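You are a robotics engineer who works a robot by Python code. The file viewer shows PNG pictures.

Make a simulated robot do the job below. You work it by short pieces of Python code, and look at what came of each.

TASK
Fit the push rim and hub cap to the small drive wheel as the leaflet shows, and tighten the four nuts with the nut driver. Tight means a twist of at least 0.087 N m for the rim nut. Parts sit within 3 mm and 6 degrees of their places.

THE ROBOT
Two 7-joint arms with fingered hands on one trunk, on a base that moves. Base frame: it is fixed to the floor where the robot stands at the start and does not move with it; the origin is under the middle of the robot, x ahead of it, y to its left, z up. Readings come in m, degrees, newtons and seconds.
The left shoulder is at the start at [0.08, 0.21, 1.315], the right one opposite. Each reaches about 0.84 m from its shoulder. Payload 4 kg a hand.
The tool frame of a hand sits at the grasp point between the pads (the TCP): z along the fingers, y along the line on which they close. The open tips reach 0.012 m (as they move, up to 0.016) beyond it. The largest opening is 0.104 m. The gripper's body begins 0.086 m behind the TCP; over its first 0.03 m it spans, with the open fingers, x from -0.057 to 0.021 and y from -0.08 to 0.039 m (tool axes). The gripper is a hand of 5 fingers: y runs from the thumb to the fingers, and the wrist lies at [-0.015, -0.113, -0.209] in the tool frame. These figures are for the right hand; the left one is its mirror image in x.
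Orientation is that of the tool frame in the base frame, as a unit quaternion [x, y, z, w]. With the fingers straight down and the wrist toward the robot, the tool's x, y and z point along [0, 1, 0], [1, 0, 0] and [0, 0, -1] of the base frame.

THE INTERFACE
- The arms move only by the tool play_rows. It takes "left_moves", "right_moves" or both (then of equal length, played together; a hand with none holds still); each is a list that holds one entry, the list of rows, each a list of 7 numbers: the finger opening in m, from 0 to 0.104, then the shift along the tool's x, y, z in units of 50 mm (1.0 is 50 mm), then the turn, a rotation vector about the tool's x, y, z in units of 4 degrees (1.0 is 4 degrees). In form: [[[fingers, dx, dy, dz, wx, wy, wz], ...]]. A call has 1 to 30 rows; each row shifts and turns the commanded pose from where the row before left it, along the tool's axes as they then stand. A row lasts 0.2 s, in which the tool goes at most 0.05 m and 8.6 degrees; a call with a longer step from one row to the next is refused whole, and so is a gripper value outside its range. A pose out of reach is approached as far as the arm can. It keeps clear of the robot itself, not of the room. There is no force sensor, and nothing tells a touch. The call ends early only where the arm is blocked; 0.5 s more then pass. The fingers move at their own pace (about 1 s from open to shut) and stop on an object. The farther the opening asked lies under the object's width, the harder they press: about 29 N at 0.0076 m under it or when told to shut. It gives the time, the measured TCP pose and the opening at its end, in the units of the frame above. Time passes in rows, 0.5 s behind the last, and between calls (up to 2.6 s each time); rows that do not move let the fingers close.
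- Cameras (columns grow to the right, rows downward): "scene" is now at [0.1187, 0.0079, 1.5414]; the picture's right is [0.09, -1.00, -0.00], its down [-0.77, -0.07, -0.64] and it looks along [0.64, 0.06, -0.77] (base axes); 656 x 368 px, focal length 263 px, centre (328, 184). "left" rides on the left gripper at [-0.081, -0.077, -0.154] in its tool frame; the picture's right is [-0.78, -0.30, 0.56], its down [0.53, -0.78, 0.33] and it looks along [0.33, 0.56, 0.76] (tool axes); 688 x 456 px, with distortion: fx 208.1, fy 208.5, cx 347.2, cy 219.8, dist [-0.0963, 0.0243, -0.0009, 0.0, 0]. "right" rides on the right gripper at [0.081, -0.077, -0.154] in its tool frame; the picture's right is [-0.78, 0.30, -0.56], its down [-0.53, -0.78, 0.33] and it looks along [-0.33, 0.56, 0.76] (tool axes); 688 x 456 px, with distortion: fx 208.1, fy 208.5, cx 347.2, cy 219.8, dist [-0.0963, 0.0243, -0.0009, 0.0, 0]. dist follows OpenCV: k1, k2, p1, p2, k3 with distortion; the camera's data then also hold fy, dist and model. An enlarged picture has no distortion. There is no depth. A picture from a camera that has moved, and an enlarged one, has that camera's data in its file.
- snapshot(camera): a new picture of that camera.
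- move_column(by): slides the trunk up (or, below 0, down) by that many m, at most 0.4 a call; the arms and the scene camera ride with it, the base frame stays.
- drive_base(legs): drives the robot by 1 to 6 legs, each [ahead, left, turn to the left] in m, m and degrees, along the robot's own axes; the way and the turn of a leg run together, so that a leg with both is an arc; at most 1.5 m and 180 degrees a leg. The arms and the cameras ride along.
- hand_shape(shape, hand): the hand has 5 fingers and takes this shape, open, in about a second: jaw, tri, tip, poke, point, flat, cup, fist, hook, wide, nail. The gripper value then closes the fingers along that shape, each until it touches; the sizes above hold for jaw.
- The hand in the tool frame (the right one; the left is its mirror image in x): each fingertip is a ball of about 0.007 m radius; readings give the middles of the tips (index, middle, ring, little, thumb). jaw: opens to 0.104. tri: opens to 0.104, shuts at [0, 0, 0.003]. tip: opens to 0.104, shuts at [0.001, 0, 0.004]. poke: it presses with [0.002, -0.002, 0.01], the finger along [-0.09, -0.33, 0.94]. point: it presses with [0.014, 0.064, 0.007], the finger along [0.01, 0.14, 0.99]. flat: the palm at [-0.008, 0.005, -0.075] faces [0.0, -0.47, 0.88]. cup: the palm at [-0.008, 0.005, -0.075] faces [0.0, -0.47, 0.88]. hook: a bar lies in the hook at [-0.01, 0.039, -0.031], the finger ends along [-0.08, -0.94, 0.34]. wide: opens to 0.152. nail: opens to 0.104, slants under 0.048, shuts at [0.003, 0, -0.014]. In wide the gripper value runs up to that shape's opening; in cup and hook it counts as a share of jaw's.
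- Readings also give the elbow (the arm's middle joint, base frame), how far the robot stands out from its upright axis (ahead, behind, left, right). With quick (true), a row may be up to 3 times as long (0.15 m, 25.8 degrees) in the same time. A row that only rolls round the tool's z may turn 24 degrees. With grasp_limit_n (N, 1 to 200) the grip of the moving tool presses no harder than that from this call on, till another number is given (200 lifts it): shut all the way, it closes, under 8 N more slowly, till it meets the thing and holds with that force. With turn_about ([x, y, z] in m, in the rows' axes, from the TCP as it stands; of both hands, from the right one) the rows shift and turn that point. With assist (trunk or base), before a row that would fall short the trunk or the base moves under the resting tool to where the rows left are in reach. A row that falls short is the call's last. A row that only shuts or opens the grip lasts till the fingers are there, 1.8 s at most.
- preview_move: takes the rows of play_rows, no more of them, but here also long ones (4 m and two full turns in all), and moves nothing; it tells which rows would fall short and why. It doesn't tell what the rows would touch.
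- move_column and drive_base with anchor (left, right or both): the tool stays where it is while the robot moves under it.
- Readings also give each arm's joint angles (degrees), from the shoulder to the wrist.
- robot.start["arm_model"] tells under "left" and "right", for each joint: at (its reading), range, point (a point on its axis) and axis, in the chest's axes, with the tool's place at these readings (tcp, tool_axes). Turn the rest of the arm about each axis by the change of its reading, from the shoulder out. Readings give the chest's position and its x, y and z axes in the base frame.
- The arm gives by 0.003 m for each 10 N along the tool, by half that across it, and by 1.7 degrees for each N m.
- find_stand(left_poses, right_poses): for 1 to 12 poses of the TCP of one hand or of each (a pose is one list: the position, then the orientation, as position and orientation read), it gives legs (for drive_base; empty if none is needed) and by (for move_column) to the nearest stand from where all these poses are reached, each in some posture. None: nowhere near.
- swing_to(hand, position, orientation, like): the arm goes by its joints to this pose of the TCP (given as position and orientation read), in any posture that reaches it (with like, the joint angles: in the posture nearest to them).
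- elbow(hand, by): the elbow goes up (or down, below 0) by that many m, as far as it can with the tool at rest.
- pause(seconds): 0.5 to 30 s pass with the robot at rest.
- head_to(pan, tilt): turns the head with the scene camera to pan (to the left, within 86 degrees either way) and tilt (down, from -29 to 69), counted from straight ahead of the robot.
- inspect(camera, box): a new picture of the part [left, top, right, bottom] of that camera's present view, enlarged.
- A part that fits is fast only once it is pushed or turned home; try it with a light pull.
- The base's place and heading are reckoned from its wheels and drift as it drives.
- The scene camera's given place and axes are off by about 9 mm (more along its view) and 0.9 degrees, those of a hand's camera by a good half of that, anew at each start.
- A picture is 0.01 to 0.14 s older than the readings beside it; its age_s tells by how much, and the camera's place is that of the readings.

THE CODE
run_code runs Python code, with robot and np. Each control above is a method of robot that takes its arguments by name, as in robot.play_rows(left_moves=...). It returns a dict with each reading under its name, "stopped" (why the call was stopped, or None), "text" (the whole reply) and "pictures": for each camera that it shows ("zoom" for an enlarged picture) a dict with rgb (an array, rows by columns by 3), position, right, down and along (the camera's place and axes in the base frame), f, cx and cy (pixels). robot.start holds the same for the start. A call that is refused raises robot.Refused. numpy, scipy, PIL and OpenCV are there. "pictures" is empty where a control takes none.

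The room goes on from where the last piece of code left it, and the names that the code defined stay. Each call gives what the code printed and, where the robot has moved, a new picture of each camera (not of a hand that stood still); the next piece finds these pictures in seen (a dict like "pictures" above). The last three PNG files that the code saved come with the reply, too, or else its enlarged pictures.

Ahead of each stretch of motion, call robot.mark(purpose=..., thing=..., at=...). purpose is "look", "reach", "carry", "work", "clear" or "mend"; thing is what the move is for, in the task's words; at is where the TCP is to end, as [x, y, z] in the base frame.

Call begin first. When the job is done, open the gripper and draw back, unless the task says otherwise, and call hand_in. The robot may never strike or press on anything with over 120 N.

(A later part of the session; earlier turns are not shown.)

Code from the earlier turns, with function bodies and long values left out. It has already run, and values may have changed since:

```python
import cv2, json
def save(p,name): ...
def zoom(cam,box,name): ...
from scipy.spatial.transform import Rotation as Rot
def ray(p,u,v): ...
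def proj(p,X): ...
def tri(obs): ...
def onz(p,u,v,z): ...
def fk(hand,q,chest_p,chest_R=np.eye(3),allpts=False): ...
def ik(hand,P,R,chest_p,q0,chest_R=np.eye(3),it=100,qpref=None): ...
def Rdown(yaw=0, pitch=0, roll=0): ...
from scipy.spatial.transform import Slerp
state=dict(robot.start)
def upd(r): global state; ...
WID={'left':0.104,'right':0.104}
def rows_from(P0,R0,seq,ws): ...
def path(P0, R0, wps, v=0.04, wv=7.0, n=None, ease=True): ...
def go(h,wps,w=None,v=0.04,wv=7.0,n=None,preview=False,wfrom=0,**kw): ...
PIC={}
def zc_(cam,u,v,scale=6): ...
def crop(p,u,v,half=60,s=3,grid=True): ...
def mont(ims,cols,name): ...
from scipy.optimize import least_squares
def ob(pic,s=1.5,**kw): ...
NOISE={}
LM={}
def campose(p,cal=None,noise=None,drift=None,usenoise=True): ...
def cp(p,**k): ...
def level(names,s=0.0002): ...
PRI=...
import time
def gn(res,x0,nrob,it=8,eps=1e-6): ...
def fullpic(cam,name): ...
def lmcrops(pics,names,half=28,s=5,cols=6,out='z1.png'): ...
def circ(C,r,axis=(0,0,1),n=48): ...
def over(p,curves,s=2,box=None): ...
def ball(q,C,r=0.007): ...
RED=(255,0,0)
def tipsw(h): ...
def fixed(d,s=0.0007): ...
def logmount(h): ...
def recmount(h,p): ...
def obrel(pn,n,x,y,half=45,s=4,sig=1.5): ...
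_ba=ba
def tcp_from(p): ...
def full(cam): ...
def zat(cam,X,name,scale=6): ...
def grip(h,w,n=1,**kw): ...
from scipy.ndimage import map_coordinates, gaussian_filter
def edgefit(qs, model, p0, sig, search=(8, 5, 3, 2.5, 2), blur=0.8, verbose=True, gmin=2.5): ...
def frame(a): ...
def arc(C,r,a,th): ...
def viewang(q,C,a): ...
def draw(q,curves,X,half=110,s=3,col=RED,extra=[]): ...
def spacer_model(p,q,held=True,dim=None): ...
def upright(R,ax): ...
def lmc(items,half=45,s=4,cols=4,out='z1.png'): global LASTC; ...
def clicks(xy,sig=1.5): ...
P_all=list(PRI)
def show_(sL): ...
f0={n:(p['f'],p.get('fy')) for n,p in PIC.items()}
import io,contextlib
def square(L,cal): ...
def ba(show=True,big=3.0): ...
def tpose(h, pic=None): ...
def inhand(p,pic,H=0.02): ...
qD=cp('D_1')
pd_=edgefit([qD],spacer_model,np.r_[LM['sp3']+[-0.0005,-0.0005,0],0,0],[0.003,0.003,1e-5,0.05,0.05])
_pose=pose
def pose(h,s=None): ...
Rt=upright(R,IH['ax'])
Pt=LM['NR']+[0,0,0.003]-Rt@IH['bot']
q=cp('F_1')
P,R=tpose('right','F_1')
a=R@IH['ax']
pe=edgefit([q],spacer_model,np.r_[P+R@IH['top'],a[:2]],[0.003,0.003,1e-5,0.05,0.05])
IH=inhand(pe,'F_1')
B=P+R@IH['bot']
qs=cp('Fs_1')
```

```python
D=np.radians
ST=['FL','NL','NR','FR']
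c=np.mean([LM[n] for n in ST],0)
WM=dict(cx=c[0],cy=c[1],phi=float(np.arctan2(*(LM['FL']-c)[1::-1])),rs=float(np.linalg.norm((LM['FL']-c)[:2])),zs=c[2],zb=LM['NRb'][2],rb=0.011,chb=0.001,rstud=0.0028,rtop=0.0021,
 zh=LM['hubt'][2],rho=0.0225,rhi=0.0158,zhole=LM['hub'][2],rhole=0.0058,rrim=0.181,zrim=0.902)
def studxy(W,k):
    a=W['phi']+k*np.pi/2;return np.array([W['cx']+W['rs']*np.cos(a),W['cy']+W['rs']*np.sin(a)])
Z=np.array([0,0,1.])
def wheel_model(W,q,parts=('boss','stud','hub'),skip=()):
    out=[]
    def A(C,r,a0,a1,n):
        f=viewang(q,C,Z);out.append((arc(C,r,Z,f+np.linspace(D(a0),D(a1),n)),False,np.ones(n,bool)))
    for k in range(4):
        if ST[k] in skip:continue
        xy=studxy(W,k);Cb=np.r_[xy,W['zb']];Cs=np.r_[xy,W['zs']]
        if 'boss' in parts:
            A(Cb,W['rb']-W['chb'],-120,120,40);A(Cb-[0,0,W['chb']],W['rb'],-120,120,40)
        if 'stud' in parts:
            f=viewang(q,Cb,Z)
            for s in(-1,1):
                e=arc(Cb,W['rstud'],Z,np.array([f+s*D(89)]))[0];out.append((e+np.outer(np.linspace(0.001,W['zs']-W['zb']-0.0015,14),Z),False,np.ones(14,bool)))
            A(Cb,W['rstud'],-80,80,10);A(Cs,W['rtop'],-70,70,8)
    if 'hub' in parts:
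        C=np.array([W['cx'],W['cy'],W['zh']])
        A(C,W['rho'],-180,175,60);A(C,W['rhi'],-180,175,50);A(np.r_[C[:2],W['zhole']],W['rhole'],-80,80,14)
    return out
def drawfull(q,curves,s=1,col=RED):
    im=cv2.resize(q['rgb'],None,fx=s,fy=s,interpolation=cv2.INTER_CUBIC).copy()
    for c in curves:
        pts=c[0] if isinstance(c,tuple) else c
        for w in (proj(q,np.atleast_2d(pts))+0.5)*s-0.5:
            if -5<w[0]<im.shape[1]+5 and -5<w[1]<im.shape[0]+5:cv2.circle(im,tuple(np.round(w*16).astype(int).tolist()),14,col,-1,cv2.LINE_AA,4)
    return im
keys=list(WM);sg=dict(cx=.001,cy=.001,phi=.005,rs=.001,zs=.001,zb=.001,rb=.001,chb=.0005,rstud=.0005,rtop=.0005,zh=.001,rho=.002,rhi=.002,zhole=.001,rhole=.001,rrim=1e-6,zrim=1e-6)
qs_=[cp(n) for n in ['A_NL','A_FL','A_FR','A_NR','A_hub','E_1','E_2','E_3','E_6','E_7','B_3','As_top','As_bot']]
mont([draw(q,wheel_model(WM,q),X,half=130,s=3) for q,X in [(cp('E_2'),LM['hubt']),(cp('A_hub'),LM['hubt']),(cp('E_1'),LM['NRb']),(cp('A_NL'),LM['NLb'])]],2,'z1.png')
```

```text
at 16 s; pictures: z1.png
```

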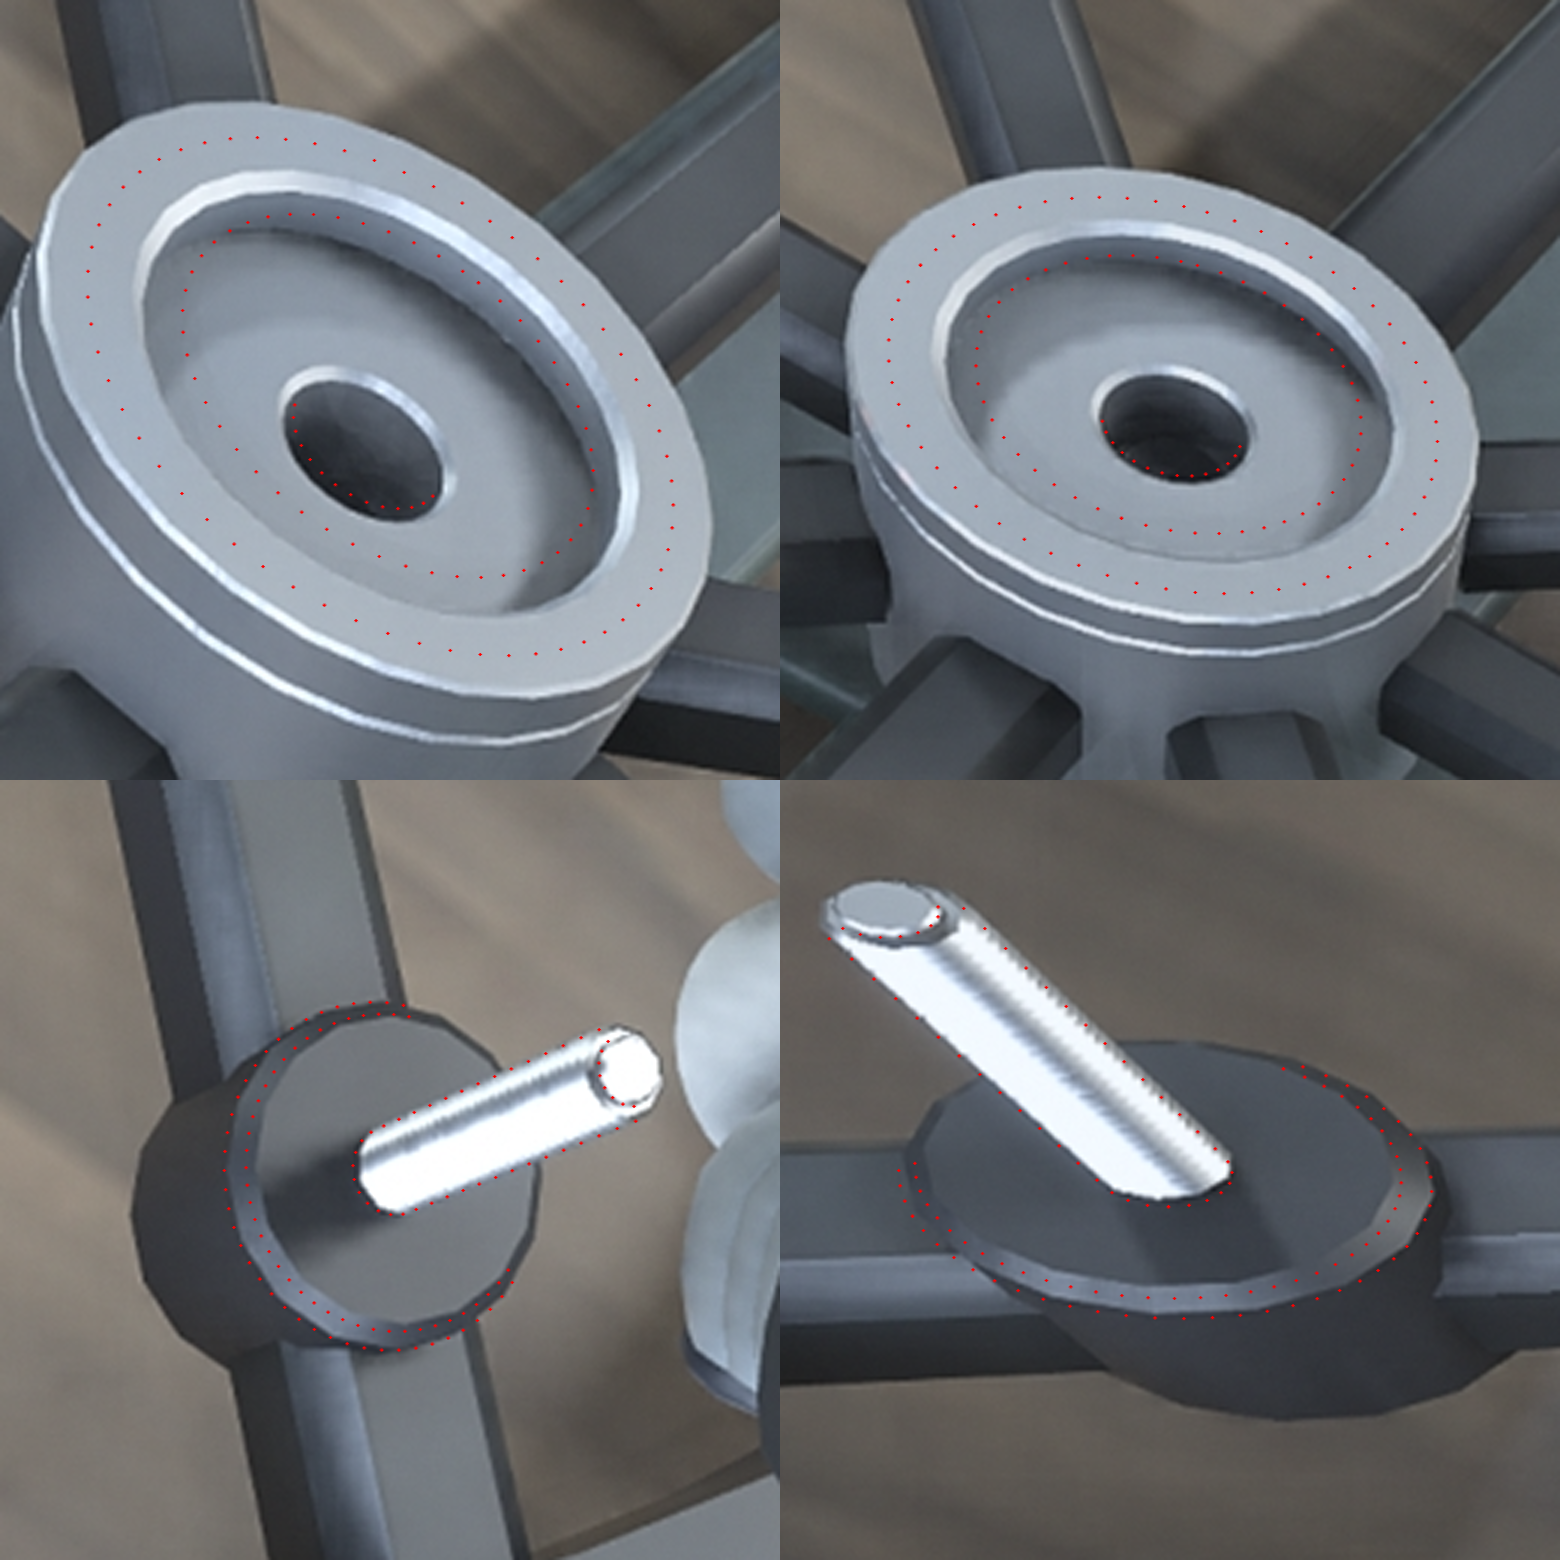

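```python
WM.update(rho=0.026,rhi=0.019,rhole=0.0068,rb=0.0108,chb=0.0013,rstud=0.0027)
def wheel_model(W,q,parts=('boss','stud','hub'),skip=(),nostud=()):
    out=[]
    def A(C,r,a0,a1,n):
        f=viewang(q,C,Z);out.append((arc(C,r,Z,f+np.linspace(D(a0),D(a1),n)),False,np.ones(n,bool)))
    for k in range(4):
        if ST[k] in skip:continue
        xy=studxy(W,k);Cb=np.r_[xy,W['zb']];Cs=np.r_[xy,W['zs']]
        if 'boss' in parts:
            A(Cb,W['rb']-W['chb'],-70,70,24);A(Cb-[0,0,W['chb']],W['rb'],-130,130,44)
        if 'stud' in parts and ST[k] not in nostud:
            f=viewang(q,Cb,Z)
            for s in(-1,1):
                e=arc(Cb,W['rstud'],Z,np.array([f+s*D(89)]))[0];out.append((e+np.outer(np.linspace(0.001,W['zs']-W['zb']-0.0015,14),Z),False,np.ones(14,bool)))
            A(Cb,W['rstud'],-80,80,10);A(Cs-[0,0,0.0004],W['rtop'],110,250,10)
    if 'hub' in parts:
        C=np.array([W['cx'],W['cy'],W['zh']])
        A(C,W['rho'],95,265,44);A(C,W['rhi'],-70,70,24);A(np.r_[C[:2],W['zhole']],W['rhole'],-80,80,18)
    return out
WM['rtop']=0.0025
def invis(curves,q):
    out=[]
    for c in curves:
        out.append(c)
    return out
def xform(curves,q,d):
    # apply the inverse of a camera correction d (shift, rotvec about the camera) to model points
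    Rn=Rot.from_rotvec(d[3:]).as_matrix();C=q['position']
    return [((c[0]-C-d[:3])@Rn+C,c[1],c[2]) for c in curves]
def addnoise(k,d):
    n=NOISE.get(k,np.zeros(6));NOISE[k]=np.r_[n[:3]+d[:3],(Rot.from_rotvec(d[3:])*Rot.from_rotvec(n[3:])).as_rotvec()]
SEL={'A_NL':['NL'],'A_FL':['FL'],'A_FR':['FR'],'A_NR':['NR'],'A_hub':['hub'],'E_1':['NR'],'E_2':['hub'],'E_3':['FR'],'E_6':['FL'],'E_7':['NL'],'B_3':['FR'],'As_top':['FL','FR','hub'],'As_bot':['NL','NR']}
def wm_sel(W,q,sel,**k):
    return wheel_model(W,q,parts=('boss','stud')+(('hub',) if 'hub' in sel else()),skip=[s for s in ST if s not in sel],**k)
qs_=[dict(cp(n),name=n) for n in SEL]
stops=sorted({(q['cam'],q['t']) for q in qs_});print(stops)
keys=[k for k in WM if k not in('rrim','zrim')]
def mdl(p,q):
    W=dict(zip(keys,p));i=stops.index((q['cam'],q['t']));d=p[len(keys)+6*i:len(keys)+6*i+6]
    return xform(wm_sel(W,q,SEL[q['name']]),q,d)
t0=time.time()
p=edgefit(qs_,mdl,np.r_[[WM[k] for k in keys],np.zeros(6*len(stops))],np.r_[[sg[k] for k in keys],np.tile([0.0001]*3+[D(0.02)]*3,len(stops))],search=(4,2.5,2))
print(time.time()-t0,{k:round(float(v),5) for k,v in zip(keys,p)},p[len(keys):].reshape(-1,6)*1000)
WM2=dict(WM,**dict(zip(keys,p)))
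mont([draw(q,mdl(p,q),LM[SEL[q['name']][0]+('t' if SEL[q['name']][0]=='hub' else 'b')],half=130,s=2) for q in qs_[:12]],4,'z1.png')
```

```text
[('right', 5.4), ('right', 8.3), ('right', 14.5), ('scene', 5.4)]
edgefit n 1666 mad px 0.23
7.775203227996826 {'cx': 0.75325, 'cy': 0.10697, 'phi': 0.84402, 'rs': 0.16223, 'zs': 0.92961, 'zb': 0.90003, 'rb': 0.01089, 'chb': 0.00134, 'rstud': 0.0027, 'rtop': 0.00227, 'zh': 0.91363, 'rho': 0.02586, 'rhi': 0.01914, 'zhole': 0.90734, 'rhole': 0.00628} [[ 0.6774  0.0287 -0.0011  0.0167  3.0512  0.0597]
 [-0.0079  0.0048 -0.0028  0.0213  1.8814  0.0298]
 [ 0.0174 -0.0293  0.0181  0.0632  1.7116  0.0096]
 [-0.0168 -0.0053 -0.005  -0.2113  1.1547 -0.2593]]
at 16 s; pictures: none, as the robot has not moved
```

View /workdir/runs/start0/z1.png

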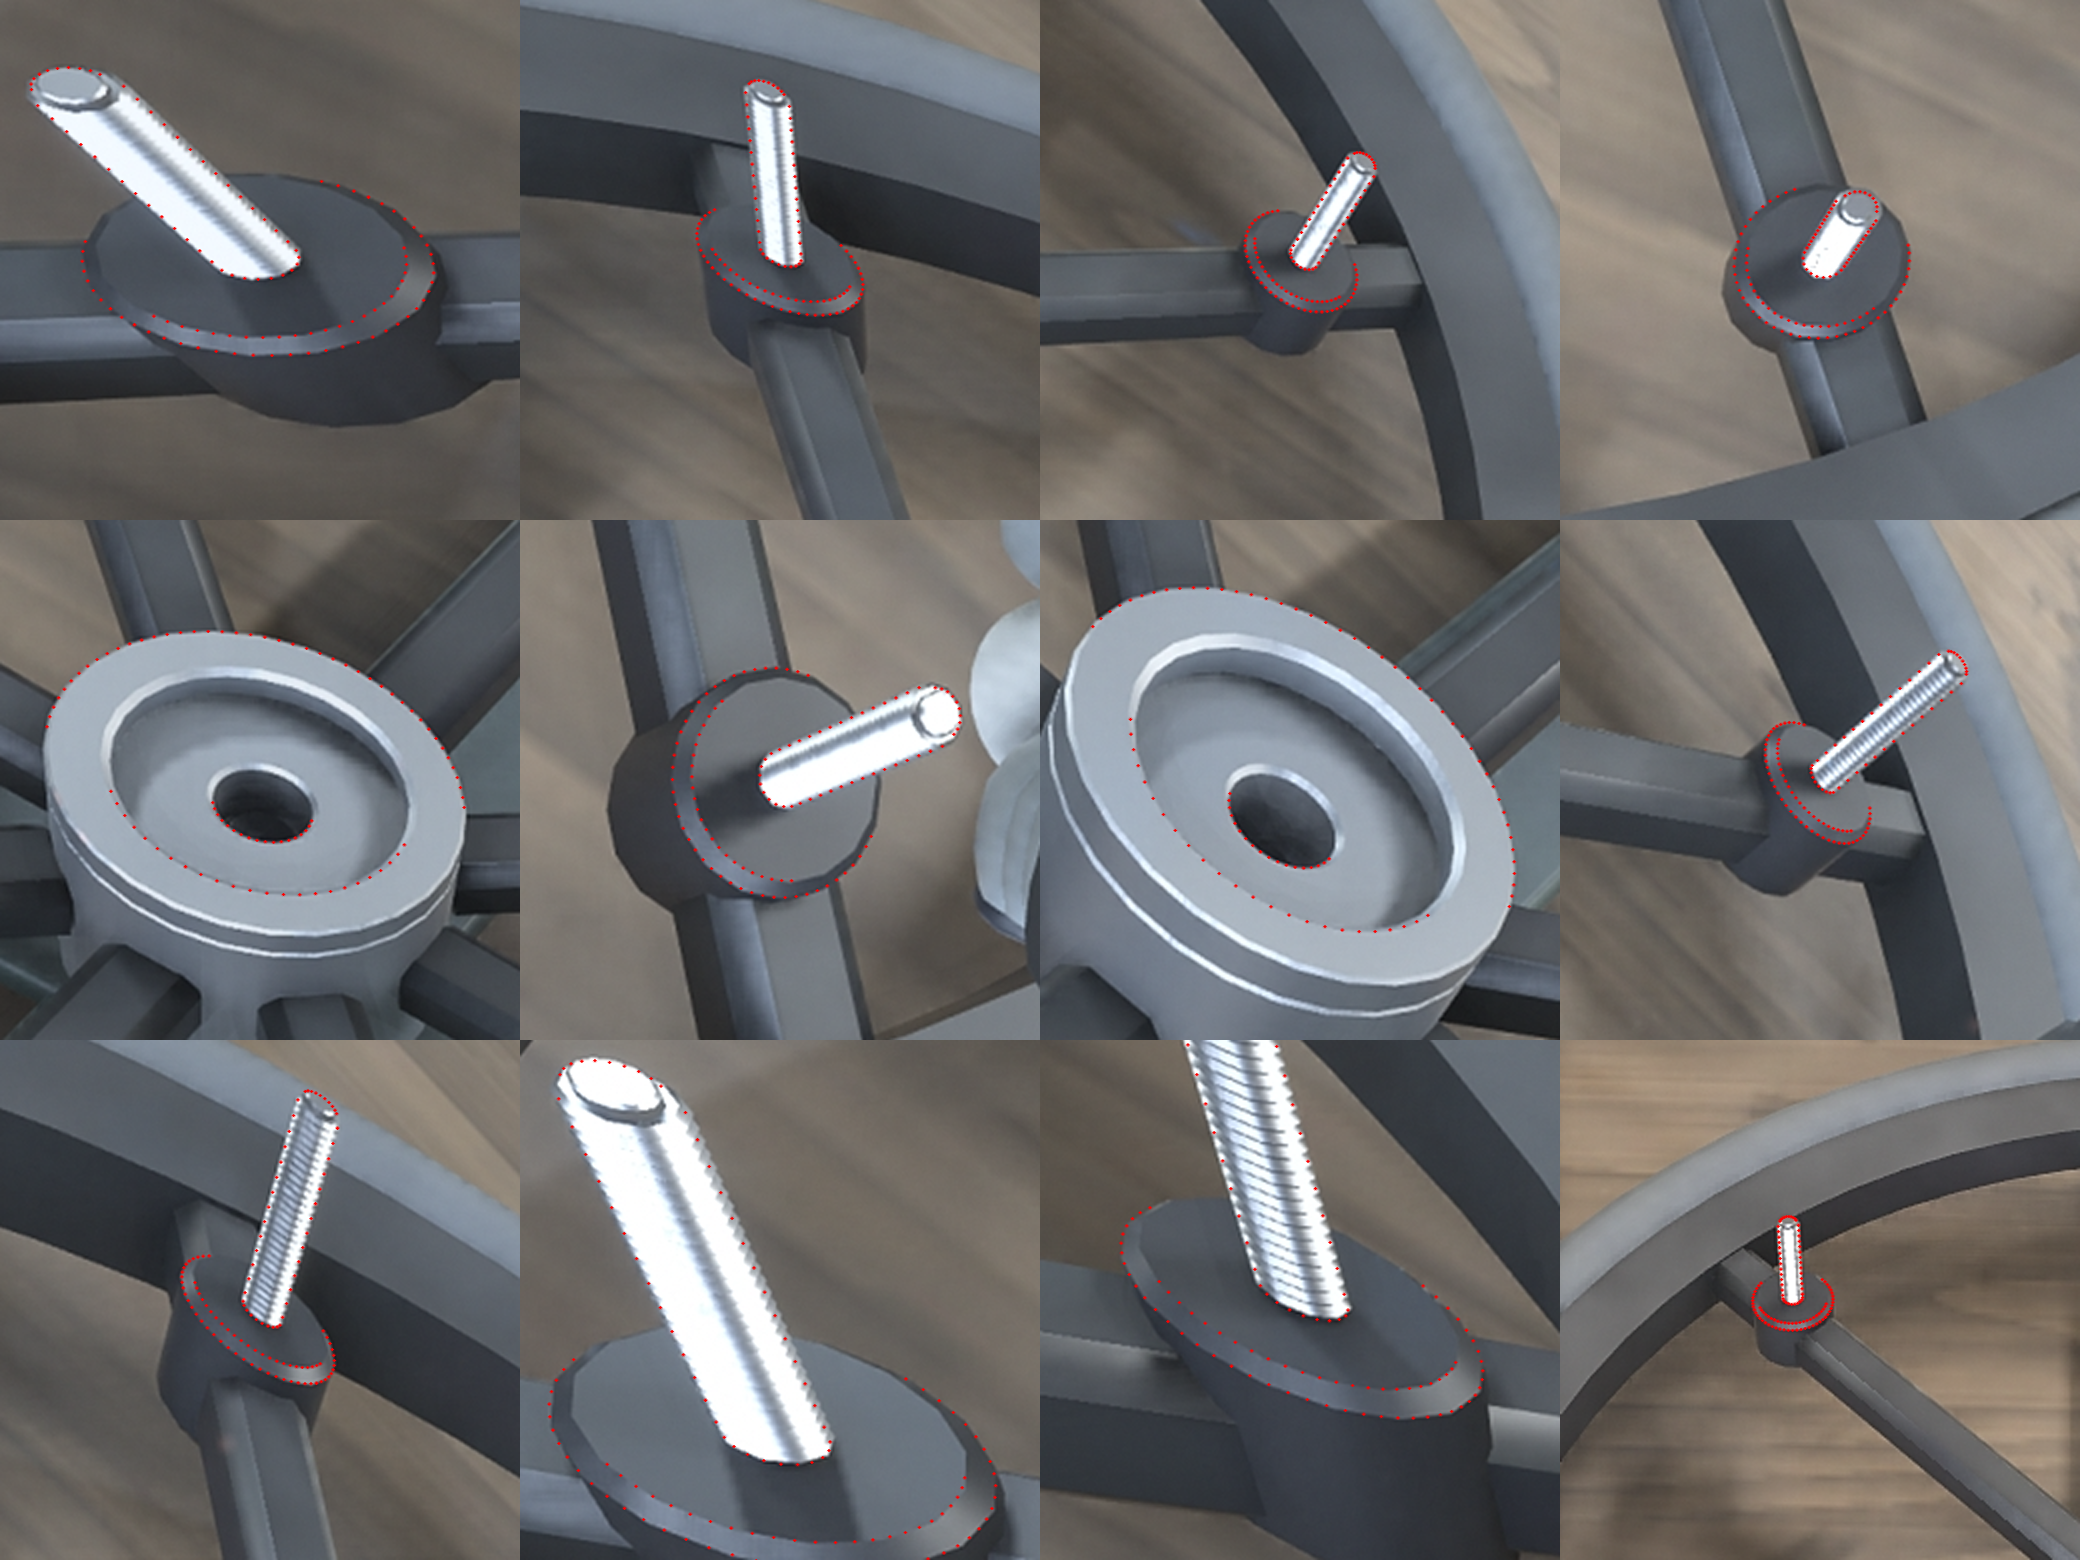

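```python
WM=WM2
for i,k in enumerate(stops):addnoise(k,p[len(keys)+6*i:len(keys)+6*i+6])
def normals(uv,closed):
    tn=(np.roll(uv,-1,0)-np.roll(uv,1,0)) if closed else np.gradient(uv,axis=0)
    nr=np.c_[tn[:,1],-tn[:,0]];return nr/(np.linalg.norm(nr,axis=1)[:,None]+1e-12)
def edgefit(qs,model,p0,sig,search=(8,5,3,2.5,2),blur=0.8,verbose=True,gmin=2.5,start=None,cov=False):
    p0=np.array(p0,float);sig=np.array(sig,float);x=np.zeros(len(p0)) if start is None else (np.array(start)-p0)/sig
    ims=[gaussian_filter(q['rgb'].astype(np.float32),(blur,blur,0)) for q in qs]
    def alluv(x):
        return np.concatenate([proj(q,np.concatenate([c[0] for c in model(p0+x*sig,q)])) for q in qs])
    for S in search:
        T=[];N=[];Wt=[]
        for q,im in zip(qs,ims):
            cs=model(p0+x*sig,q)
            uvs=[proj(q,c[0]) for c in cs];nr=np.concatenate([normals(u,c[1]) for u,c in zip(uvs,cs)]);uv=np.concatenate(uvs);mask=np.concatenate([c[2] for c in cs])
            ts=np.arange(-S-1,S+1.01,0.25)
            sm=uv[:,None,:]+ts[None,:,None]*nr[:,None,:]
            val=np.stack([map_coordinates(im[:,:,c],[sm[...,1],sm[...,0]],order=1,mode='nearest') for c in range(3)],-1)
            g=np.linalg.norm(val[:,8:]-val[:,:-8],axis=2)/2/np.sqrt(3);tt=ts[4:-4]
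            k=(g*np.exp(-0.5*(tt/(S*1.2))**2)).argmax(1);gb=g[np.arange(len(k)),k]
            ok=mask&(gb>gmin)&(k>0)&(k<len(tt)-1)&(uv[:,0]>2)&(uv[:,1]>2)&(uv[:,0]<im.shape[1]-3)&(uv[:,1]<im.shape[0]-3)
            T.append(uv+tt[k][:,None]*nr);N.append(nr);Wt.append(ok*np.clip(gb/10,0,1))
        T=np.concatenate(T);N=np.concatenate(N);Wt=np.concatenate(Wt)
        u0=alluv(x);r0=((u0-T)*N).sum(1)
        J=np.stack([((alluv(x+1e-3*np.eye(len(x))[j])-u0)*N).sum(1)/1e-3 for j in range(len(x))],1)
        dx=np.zeros(len(x));cs_=max(0.7,S/3)
        for it in range(8):
            r=r0+J@dx;w=Wt/(1+(r/cs_)**2)/1.5**2 if it else Wt/1.5**2
            H=J.T@(J*w[:,None])+np.eye(len(x));dx=-np.linalg.solve(H,J.T@(w*r0)+x)
        x=x+dx
    r=(r0+J@dx)[Wt>0]
    if verbose:print('edgefit n',len(r),'/',len(Wt),'mad px',np.median(np.abs(r)).round(2))
    if cov:return p0+x*sig,np.sqrt(np.diag(np.linalg.inv(H)))*sig
    return p0+x*sig
def coarse(q,curves,rng=22):
    im=gaussian_filter(q['rgb'].astype(np.float32),(1.0,1.0,0));gy,gx=np.gradient(im,axis=(0,1))
    uvs=[proj(q,c[0]) for c in curves];nr=np.concatenate([normals(u,c[1]) for u,c in zip(uvs,curves)]);uv=np.concatenate(uvs);m=np.concatenate([c[2] for c in curves])
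    uv=uv[m];nr=nr[m]
    sh=np.arange(-rng,rng+1);du,dv=np.meshgrid(sh,sh)
    U=np.clip(np.round(uv[:,0])[:,None]+du.ravel(),0,im.shape[1]-1).astype(int);V=np.clip(np.round(uv[:,1])[:,None]+dv.ravel(),0,im.shape[0]-1).astype(int)
    a=np.linalg.norm(gx[V,U]*nr[:,0,None,None]+gy[V,U]*nr[:,1,None,None],axis=2);b=np.linalg.norm(gx[V,U]*nr[:,1,None,None]-gy[V,U]*nr[:,0,None,None],axis=2)
    sc=np.clip(a-0.7*b,0,14).mean(0);k=sc.argmax()
    return np.array([du.ravel()[k],dv.ravel()[k]],float),float(sc[k])
HANDPOLY=np.array([(395,170),(440,168),(560,248),(688,255),(688,456),(520,456),(485,370),(440,325),(425,295),(372,305),(352,285),(352,215),(362,190)],np.float32)
def hidden(h,uv,margin=6):
    if h=='scene':return False
    u=uv[0] if h=='right' else 688-uv[0]
    return cv2.pointPolygonTest(HANDPOLY,(float(u),float(uv[1])),True)>-margin
def featpos(n):
    if n=='hub':return np.array([WM['cx'],WM['cy'],WM['zh']])
    return np.r_[studxy(WM,ST.index(n)),WM['zb']+0.005]
def studtop(n):return np.r_[studxy(WM,ST.index(n)),WM['zb']+0.030]
HASSP=set()
def wfeat(q,n):return wm_sel(WM,q,[n],nostud=HASSP)
def fitstop(h,items,out=None,sp=0.001,sr=0.15,rng=22):
    # items: list of (picture name, function q-> curves); fits this stop's pose error
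    k=(h,PIC[items[0][0]]['t']);NOISE[k]=np.zeros(6)
    qs=[dict(cp(n),fn=f,name=n) for n,f in items]
    sh=[coarse(q,q['fn'](q),rng) for q in qs];cen=[np.concatenate([c[0] for c in q['fn'](q)]).mean(0) for q in qs]
    sig=np.array([sp]*3+[D(sr)]*3)
    def r(x):
        o=[(proj(q,xform([(c[None],0,0)],q,x*sig)[0][0])[0]-proj(q,c)-s[0])/2.0*min(1,s[1]/6) for q,c,s in zip(qs,cen,sh)]
        o=np.concatenate(o);return np.r_[np.sign(o)*np.sqrt(4*np.log1p(o**2/4)),x]
    x=least_squares(r,np.zeros(6)+1e-3).x
    d,sd=edgefit(qs,lambda p,q:xform(q['fn'](q),q,p),np.zeros(6),sig,search=(4,2.5,2),start=x*sig,cov=True)
    NOISE[k]=d
    print('stop',k,'corr mm',(d[:3]*1000).round(2),'deg',np.degrees(d[3:]).round(3),'sd',(sd[:3]*1000).round(2),[(q['name'],s[0].tolist(),round(s[1],1)) for q,s in zip(qs,sh)])
    ims=[draw(cp(q['name']),q['fn'](cp(q['name'])),c,half=110,s=1) for q,c in zip(qs,cen)]
    return ims
def locwheel(h,tag,names=None,extra=()):
    q=cp(full(h));items=[]
    for n in names or ST+['hub']:
        X=featpos(n);uv=proj(q,X);H,W=q['rgb'].shape[:2]
        if (X-q['position'])@q['along']<0.05 or not(25<uv[0]<W-25 and 20<uv[1]<H-20) or hidden(h,uv):continue
        zat(h,X,tag+'_'+n);items.append((tag+'_'+n,(lambda n:lambda q:wfeat(q,n))(n)))
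    return fitstop(h,items+list(extra))
def fitspacer(pic):
    q=cp(pic);P,R=tpose('right',pic);a=R@IH['ax']
    pe=edgefit([q],spacer_model,np.r_[P+R@IH['top'],a[:2]],[0.003,0.003,1e-5,0.05,0.05]);IH.update(inhand(pe,pic))
    return draw(q,spacer_model(pe,q),pe[:3]-[0,0,0.015],half=110,s=2)
ims=locwheel('right','F')
im=fitspacer('F_1');print(IH)
P,R=pose('right');B=P+R@IH['bot'];print('d mm',(studtop('NR')-B)*1000,'axis',R@IH['ax'])
PE,RE=tpose('right','E_1');print('moved',(P-PE)*1000)
mont(ims,5,'z1.png');mont([im],1,'z2.png')
```

```text
edgefit n 508 / 550 mad px 0.25
stop ('right', 15.7) corr mm [ 1.08 -0.36  0.71] deg [-0.031  0.166  0.007] sd [0.07 0.14 0.08] [('F_FL', [-3.0, -3.0], 11.3), ('F_NL', [-6.0, 1.0], 12.1), ('F_NR', [-5.0, 2.0], 10.6), ('F_FR', [-1.0, -1.0], 10.7), ('F_hub', [-2.0, 0.0], 13.3)]
edgefit n 83 / 90 mad px 0.35
{'top': array([ 0.0014,  0.0004, -0.0043]), 'bot': array([0.0016, 0.0002, 0.0157]), 'ax': array([-0.0093,  0.007 , -0.9999])}
d mm [ 1.4895 -1.0381 -2.0571] axis [ 0.0117 -0.0026  0.9999]
moved [  0.349    3.9352 -14.1164]
at 16 s; pictures: z1.png, z2.png
```

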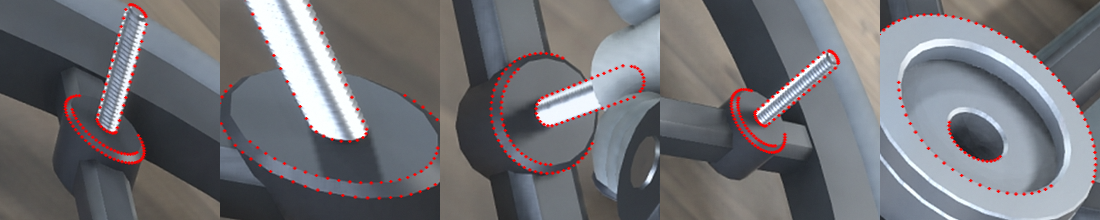

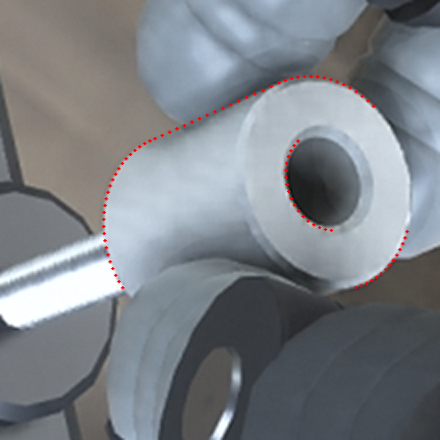

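```python
print(state['t'],state['right_joint angles'],state['right_position'],tcp_from(full('right'))[0],pose('right')[0])
def nudge(h,d,rv=(0,0,0),n=1,w=None,hold=0,**kw):
    P,R=pose(h);Rt=Rot.from_rotvec(D(np.array(rv,float))).as_matrix()@R
    seq=path(P,R,[(P+np.array(d),Rt)],n=n,ease=False)
    if w is None:w=WID[h]
    rows=rows_from(P,R,seq,[w]*n)+[[w,0,0,0,0,0,0]]*hold
    r=upd(robot.play_rows(**{h+'_moves':[rows]},**kw));WID[h]=w;return r
P0,R0=pose('right')
d=(studtop('NR')-B)*[1,1,0]
r=nudge('right',d)
ims=locwheel('right','G');PIC['G_1']=zc_('right',325,265)
im=fitspacer('G_1');print(IH)
P,R=pose('right');B=P+R@IH['bot'];print('d mm',(studtop('NR')-B)*1000,'axis',R@IH['ax'])
print('asked',d*1000,'moved',(P-P0)*1000,Rot.from_matrix(R@R0.T).as_rotvec(degrees=True))
print(state['t'],state['right_joint angles'],state['right_position'],tcp_from(full('right'))[0],pose('right')[0])
mont(ims,5,'z1.png');mont([im],1,'z2.png')
```

```text
15.7 [3.4, 4.2, -13.1, 110.8, 0.7, -77.9, 0.2] [0.6431, -0.0135, 0.9484] [ 0.6434 -0.0143  0.9473] [ 0.6441 -0.0148  0.9478]
edgefit n 501 / 550 mad px 0.25
stop ('right', 16.4) corr mm [ 0.46 -0.02  0.03] deg [0.014 0.041 0.003] sd [0.07 0.14 0.08] [('G_FL', [-1.0, 0.0], 11.7), ('G_NL', [-2.0, 1.0], 11.8), ('G_NR', [-1.0, 2.0], 11.1), ('G_FR', [0.0, 0.0], 10.7), ('G_hub', [0.0, 0.0], 13.6)]
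edgefit n 86 / 90 mad px 0.27
{'top': array([ 0.0021,  0.0006, -0.0043]), 'bot': array([ 0.0014, -0.    ,  0.0157]), 'ax': array([ 0.0347,  0.0315, -0.9989])}
d mm [-0.1931 -0.0179 -2.9461] axis [0.0299 0.045  0.9985]
asked [ 1.4895 -1.0381 -0.    ] moved [ 1.9462 -0.8069  0.8616] [0.0026 0.0985 0.0335]
16.4 [3.5, 4.6, -13.0, 110.5, 0.9, -78.1, 0.0] [0.6462, -0.0158, 0.9481] [ 0.6457 -0.0156  0.9487] [ 0.646  -0.0156  0.9487]
at 16 s; pictures: scene, z1.png, z2.png
```

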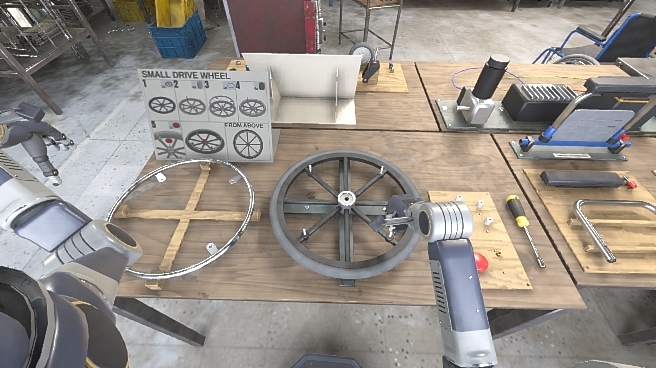

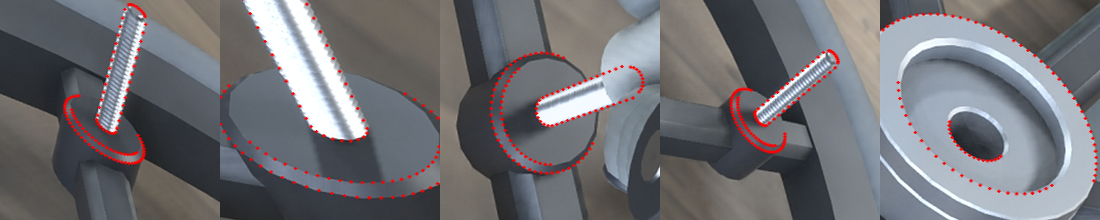

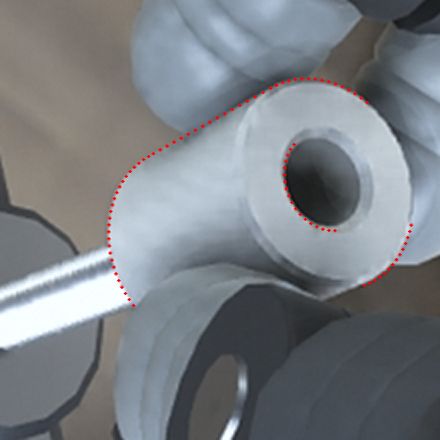

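```python
def play(h,seq,ws=None,start=None,**kw):
    P,R=start or pose(h)
    if ws is None:ws=[WID[h]]*len(seq)
    r=upd(robot.play_rows(**{h+'_moves':[rows_from(P,R,seq,ws)]},**kw));WID[h]=ws[-1];return r
P0,R0=pose('right');Ru=upright(R0,IH['ax']);sl=Slerp([0,1],Rot.from_matrix([R0,Ru]))
S=studtop('NR');seq=[]
for dz,f in [(0.0,0),(-0.003,0),(-0.006,0.3),(-0.010,0.6),(-0.014,0.6)]:
    Rr=sl(f).as_matrix();seq.append((S+[0,0,dz]-Rr@IH['bot'],Rr))
r=play('right',seq)
ims=locwheel('right','H');PIC['H_1']=zc_('right',325,265)
im=fitspacer('H_1');print(IH,state['right_width'])
P,R=pose('right');B=P+R@IH['bot'];print('d mm',(studtop('NR')-B)*1000,'axis',R@IH['ax'])
print('err',(P-seq[-1][0])*1000,Rot.from_matrix(R@seq[-1][1].T).as_rotvec(degrees=True))
mont(ims,5,'z1.png');save(PIC['H_1'],'z2.png')
```

```text
edgefit n 487 / 550 mad px 0.26
stop ('right', 17.8) corr mm [-0.72 -0.33 -0.37] deg [-0.023  0.128  0.039] sd [0.07 0.13 0.08] [('H_FL', [3.0, -5.0], 11.4), ('H_NL', [7.0, -8.0], 11.1), ('H_NR', [3.0, -6.0], 8.6), ('H_FR', [3.0, -4.0], 10.4), ('H_hub', [4.0, -6.0], 13.4)]
edgefit n 86 / 90 mad px 0.3
{'top': array([ 0.0021,  0.0005, -0.0043]), 'bot': array([ 0.0014, -0.0002,  0.0157]), 'ax': array([ 0.0354,  0.0344, -0.9988])} 0.0072
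d mm [-0.0778  0.149  13.531 ] axis [0.014  0.0152 0.9998]
err [ 0.2023 -0.1507  0.4611] [ 0.228  -0.0406  0.0277]
at 18 s; pictures: scene, right, z1.png, z2.png
```

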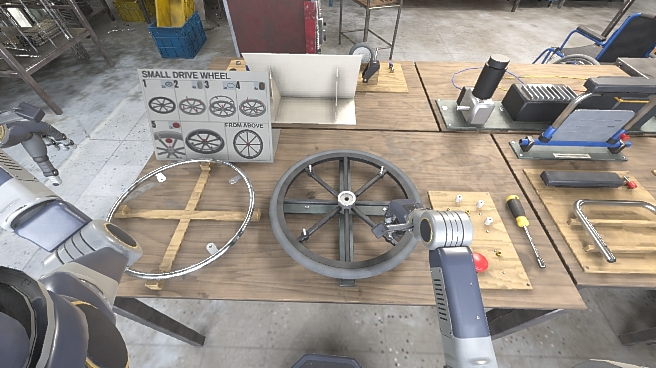

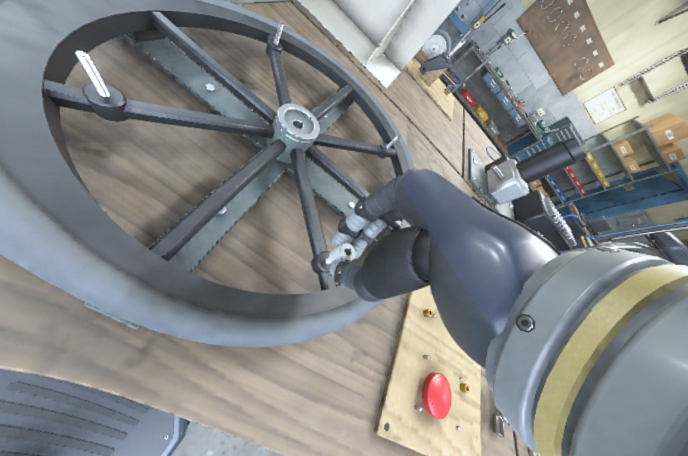

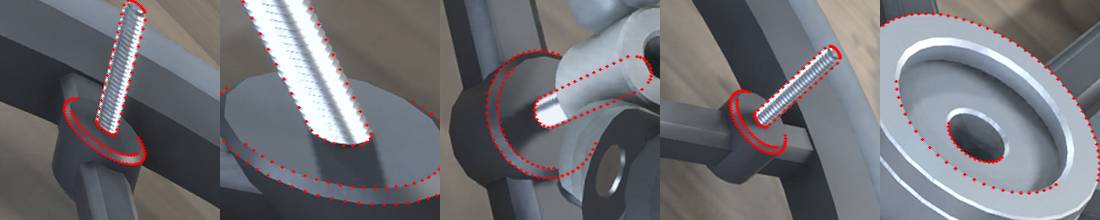

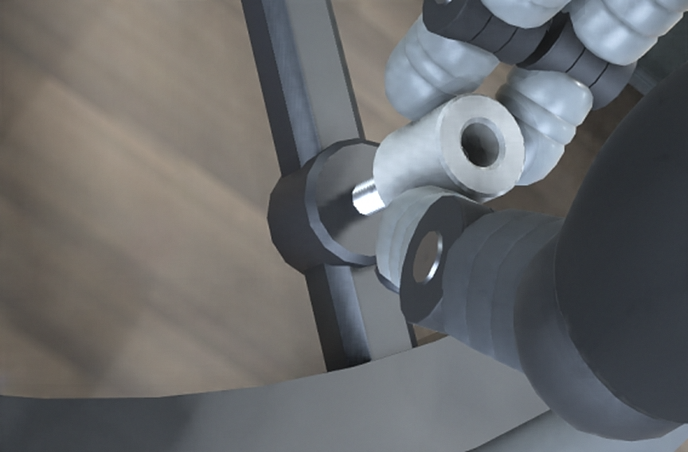

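```python
PIC['A_wide']=PIC['A_full']
fullH=dict(full('right'));PIC['H_full']=fullH
def radz(pn,uv,z):
    X=onz(cp(pn),*uv,z);return round(float(np.hypot(X[0]-WM['cx'],X[1]-WM['cy'])),4)
for z in [0.895,0.898,0.901,0.904,0.907,0.91]:
    print(z,'inner top edge',radz('H_1',(200,396),z),radz('H_1',(400,349),z),radz('A_FL',(200,158),z),radz('E_6',(100,188),z),radz('B_3',(560,185),z),
      '| outer black',radz('A_FL',(200,103),z),radz('H_1',(520,426),z),radz('E_6',(100,118),z),radz('B_3',(570,100),z))
```

```text
0.895 inner top edge 0.1886 0.1878 0.192 0.1932 0.196 | outer black 0.2149 0.2075 0.2215 0.21
0.898 inner top edge 0.1888 0.1877 0.1886 0.1885 0.1945 | outer black 0.2112 0.2069 0.2163 0.2078
0.901 inner top edge 0.1889 0.1876 0.1853 0.1838 0.193 | outer black 0.2076 0.2063 0.2111 0.2057
0.904 inner top edge 0.1891 0.1875 0.1819 0.1791 0.1917 | outer black 0.204 0.2057 0.2059 0.2037
0.907 inner top edge 0.1892 0.1874 0.1785 0.1745 0.1904 | outer black 0.2004 0.2052 0.2007 0.2018
0.91 inner top edge 0.1894 0.1874 0.1752 0.1699 0.1893 | outer black 0.1969 0.2046 0.1956 0.2
at 18 s; pictures: none, as the robot has not moved
```

```python
P,R=pose('right')
Pd=P+[0,0,-0.0145]
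seq=path(P,R,[(Pd,R)],n=2,ease=False)
r=play('right',seq)
robot.mark(purpose='clear',thing='spacer',at=(Pd+[0,0,0.045]).tolist())
r=play('right',[(Pd,R),(Pd,R),(Pd+[0,0,0.012],R),(Pd+[0,0,0.03],R)],ws=[0.03]*4,start=(Pd,R))
HASSP.add('NR')
PIC['I_1']=zc_('right',325,265);save(PIC['I_1'],'z1.png')
GOFF=np.array([0.0015,0.0003,-0.0045])
def graspP(X,R,off=None):return np.array(X)-R@(GOFF if off is None else off)
Rg=Rdown(-10);g=graspP(LM['sp4'],Rg)
robot.mark(purpose='reach',thing='spacer',at=g.tolist())
P,R=pose('right')
r=go('right',[(np.r_[P[:2]*0.65+g[:2]*0.35,0.975],Rdown(3)),(g+[0,0,0.032],Rg)],w=0.034)
```

```text
right at [ 0.7411 -0.317   0.9092] err mm [ 2.1268 -0.6175  1.8999] deg [-0.28 -0.08  0.13] w 0.0332 rows 10 t 23.4
at 23 s; pictures: scene, right, z1.png
```

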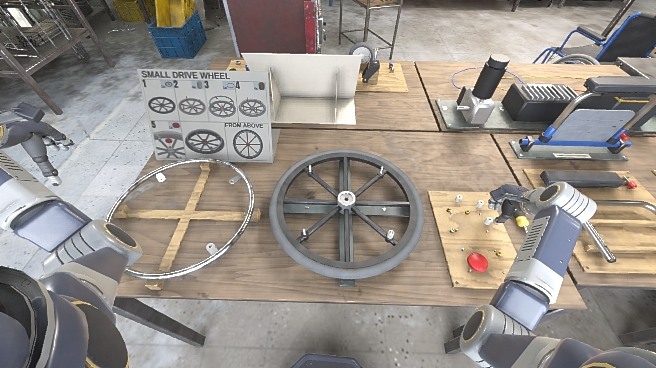

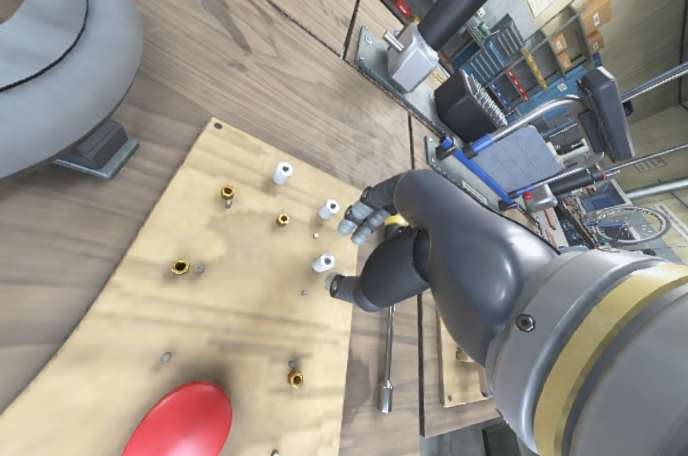

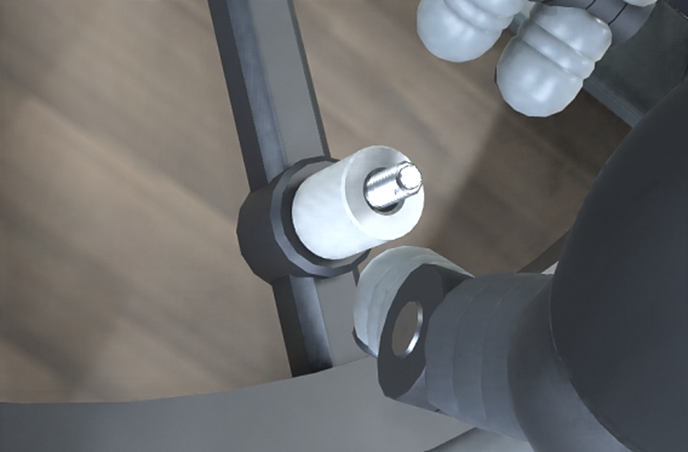

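```python
NUTD=[0.0055,0.0100,0.0037]  # half across flats, height, bore radius at the top edge
def nut_model(p,q,dim=None,sides=True,bore=True,H=None):
    # p: top centre xyz, angle of a corner, tilt x, tilt y
    af,Hn,rb=dim if dim is not None else NUTD
    T=np.array(p[:3]);a=np.array([p[4],p[5],1.]);a/=np.linalg.norm(a)
    rc=af/np.cos(np.pi/6);th=p[3]+np.arange(7)*np.pi/3;ch=0.0004
    top=arc(T-ch*a,rc,a,th);bot=arc(T-(Hn-ch)*a,rc,a,th);nrm=arc(np.zeros(3),1,a,th[:6]+np.pi/6)
    vis=np.array([(q['position']-(top[i]+top[i+1])/2)@nrm[i]>0 for i in range(6)])
    out=[];s=np.linspace(0.12,0.88,7)[:,None]
    for i in range(6):
        out.append((top[i]+s*(top[i+1]-top[i]),False,np.full(7,True)))
        out.append((bot[i]+s*(bot[i+1]-bot[i]),False,np.full(7,bool(vis[i]))))
        out.append((top[i]+s*(bot[i]-top[i]),False,np.full(7,bool(vis[i] or vis[i-1]))))
    f=viewang(q,T,a);out.append((arc(T,rb,a,f+np.linspace(-1.3,1.3,14)),False,np.full(14,bore)))
    return out
def viscurves(cs):return [(c[0][c[2]],c[1],c[2][c[2]]) for c in cs if c[2].any()]
for n in ['n1','n2','n3','n4','sp1','sp2','sp4','bFL']:zat('right',LM[n],'J_'+n)
NUT={}
for n,pn in [('n1','C_3'),('n2','C_4'),('n3','C_5'),('n4','B_1')]:
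    q=cp(pn);best=None
    for a in range(0,60,4):
        sh,sc=coarse(q,nut_model(np.r_[LM[n],D(a),0,0],q),3)
        if best is None or sc>best[0]:best=(sc,a,sh)
    print(n,best);NUT[n]=np.r_[LM[n],D(best[1]),0,0]
qs_=[dict(cp(pn),nut=n) for n,pn in [('n1','C_3'),('n2','C_4'),('n3','C_5'),('n4','B_1'),('n1','B_1'),('n2','E_5'),('n3','E_9'),('n4','B_8')]]
NN=['n1','n2','n3','n4']
def mdl(p,q):
    i=NN.index(q['nut']);return nut_model(np.r_[p[4+3*i:6+3*i],p[3],p[6+3*i],0,0],q,p[:3])
p0=np.r_[NUTD,LM['n1'][2],np.concatenate([NUT[n][[0,1,3]] for n in NN])]
p=edgefit(qs_,mdl,p0,np.r_[0.001,0.001,0.001,0.0005,np.tile([0.001,0.001,0.1],4)],search=(5,3,2,2))
print(p[:4]*1000,p[4:].reshape(4,3),np.degrees(p[6::3]))
mont([draw(q,viscurves(mdl(p,q)),LM[q['nut']]-[0,0,0.004],half=65,s=3) for q in qs_],4,'z1.png')
```

```text
n1 (9.063918109951295, 32, array([3., 1.]))
n2 (6.901197447743707, 36, array([ 0., -2.]))
n3 (8.759583918417114, 24, array([1., 3.]))
n4 (9.000687696974525, 20, array([-1.,  3.]))
edgefit n 725 / 1120 mad px 0.53
[  4.9832  10.7512   3.573  869.4119] [[ 0.7718 -0.2084  0.5852]
 [ 0.6994 -0.2037  0.4212]
 [ 0.6378 -0.3153  0.3435]
 [ 0.7679 -0.2638  0.2787]] [33.5299 24.1355 19.6808 15.9658]
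at 23 s; pictures: z1.png
```

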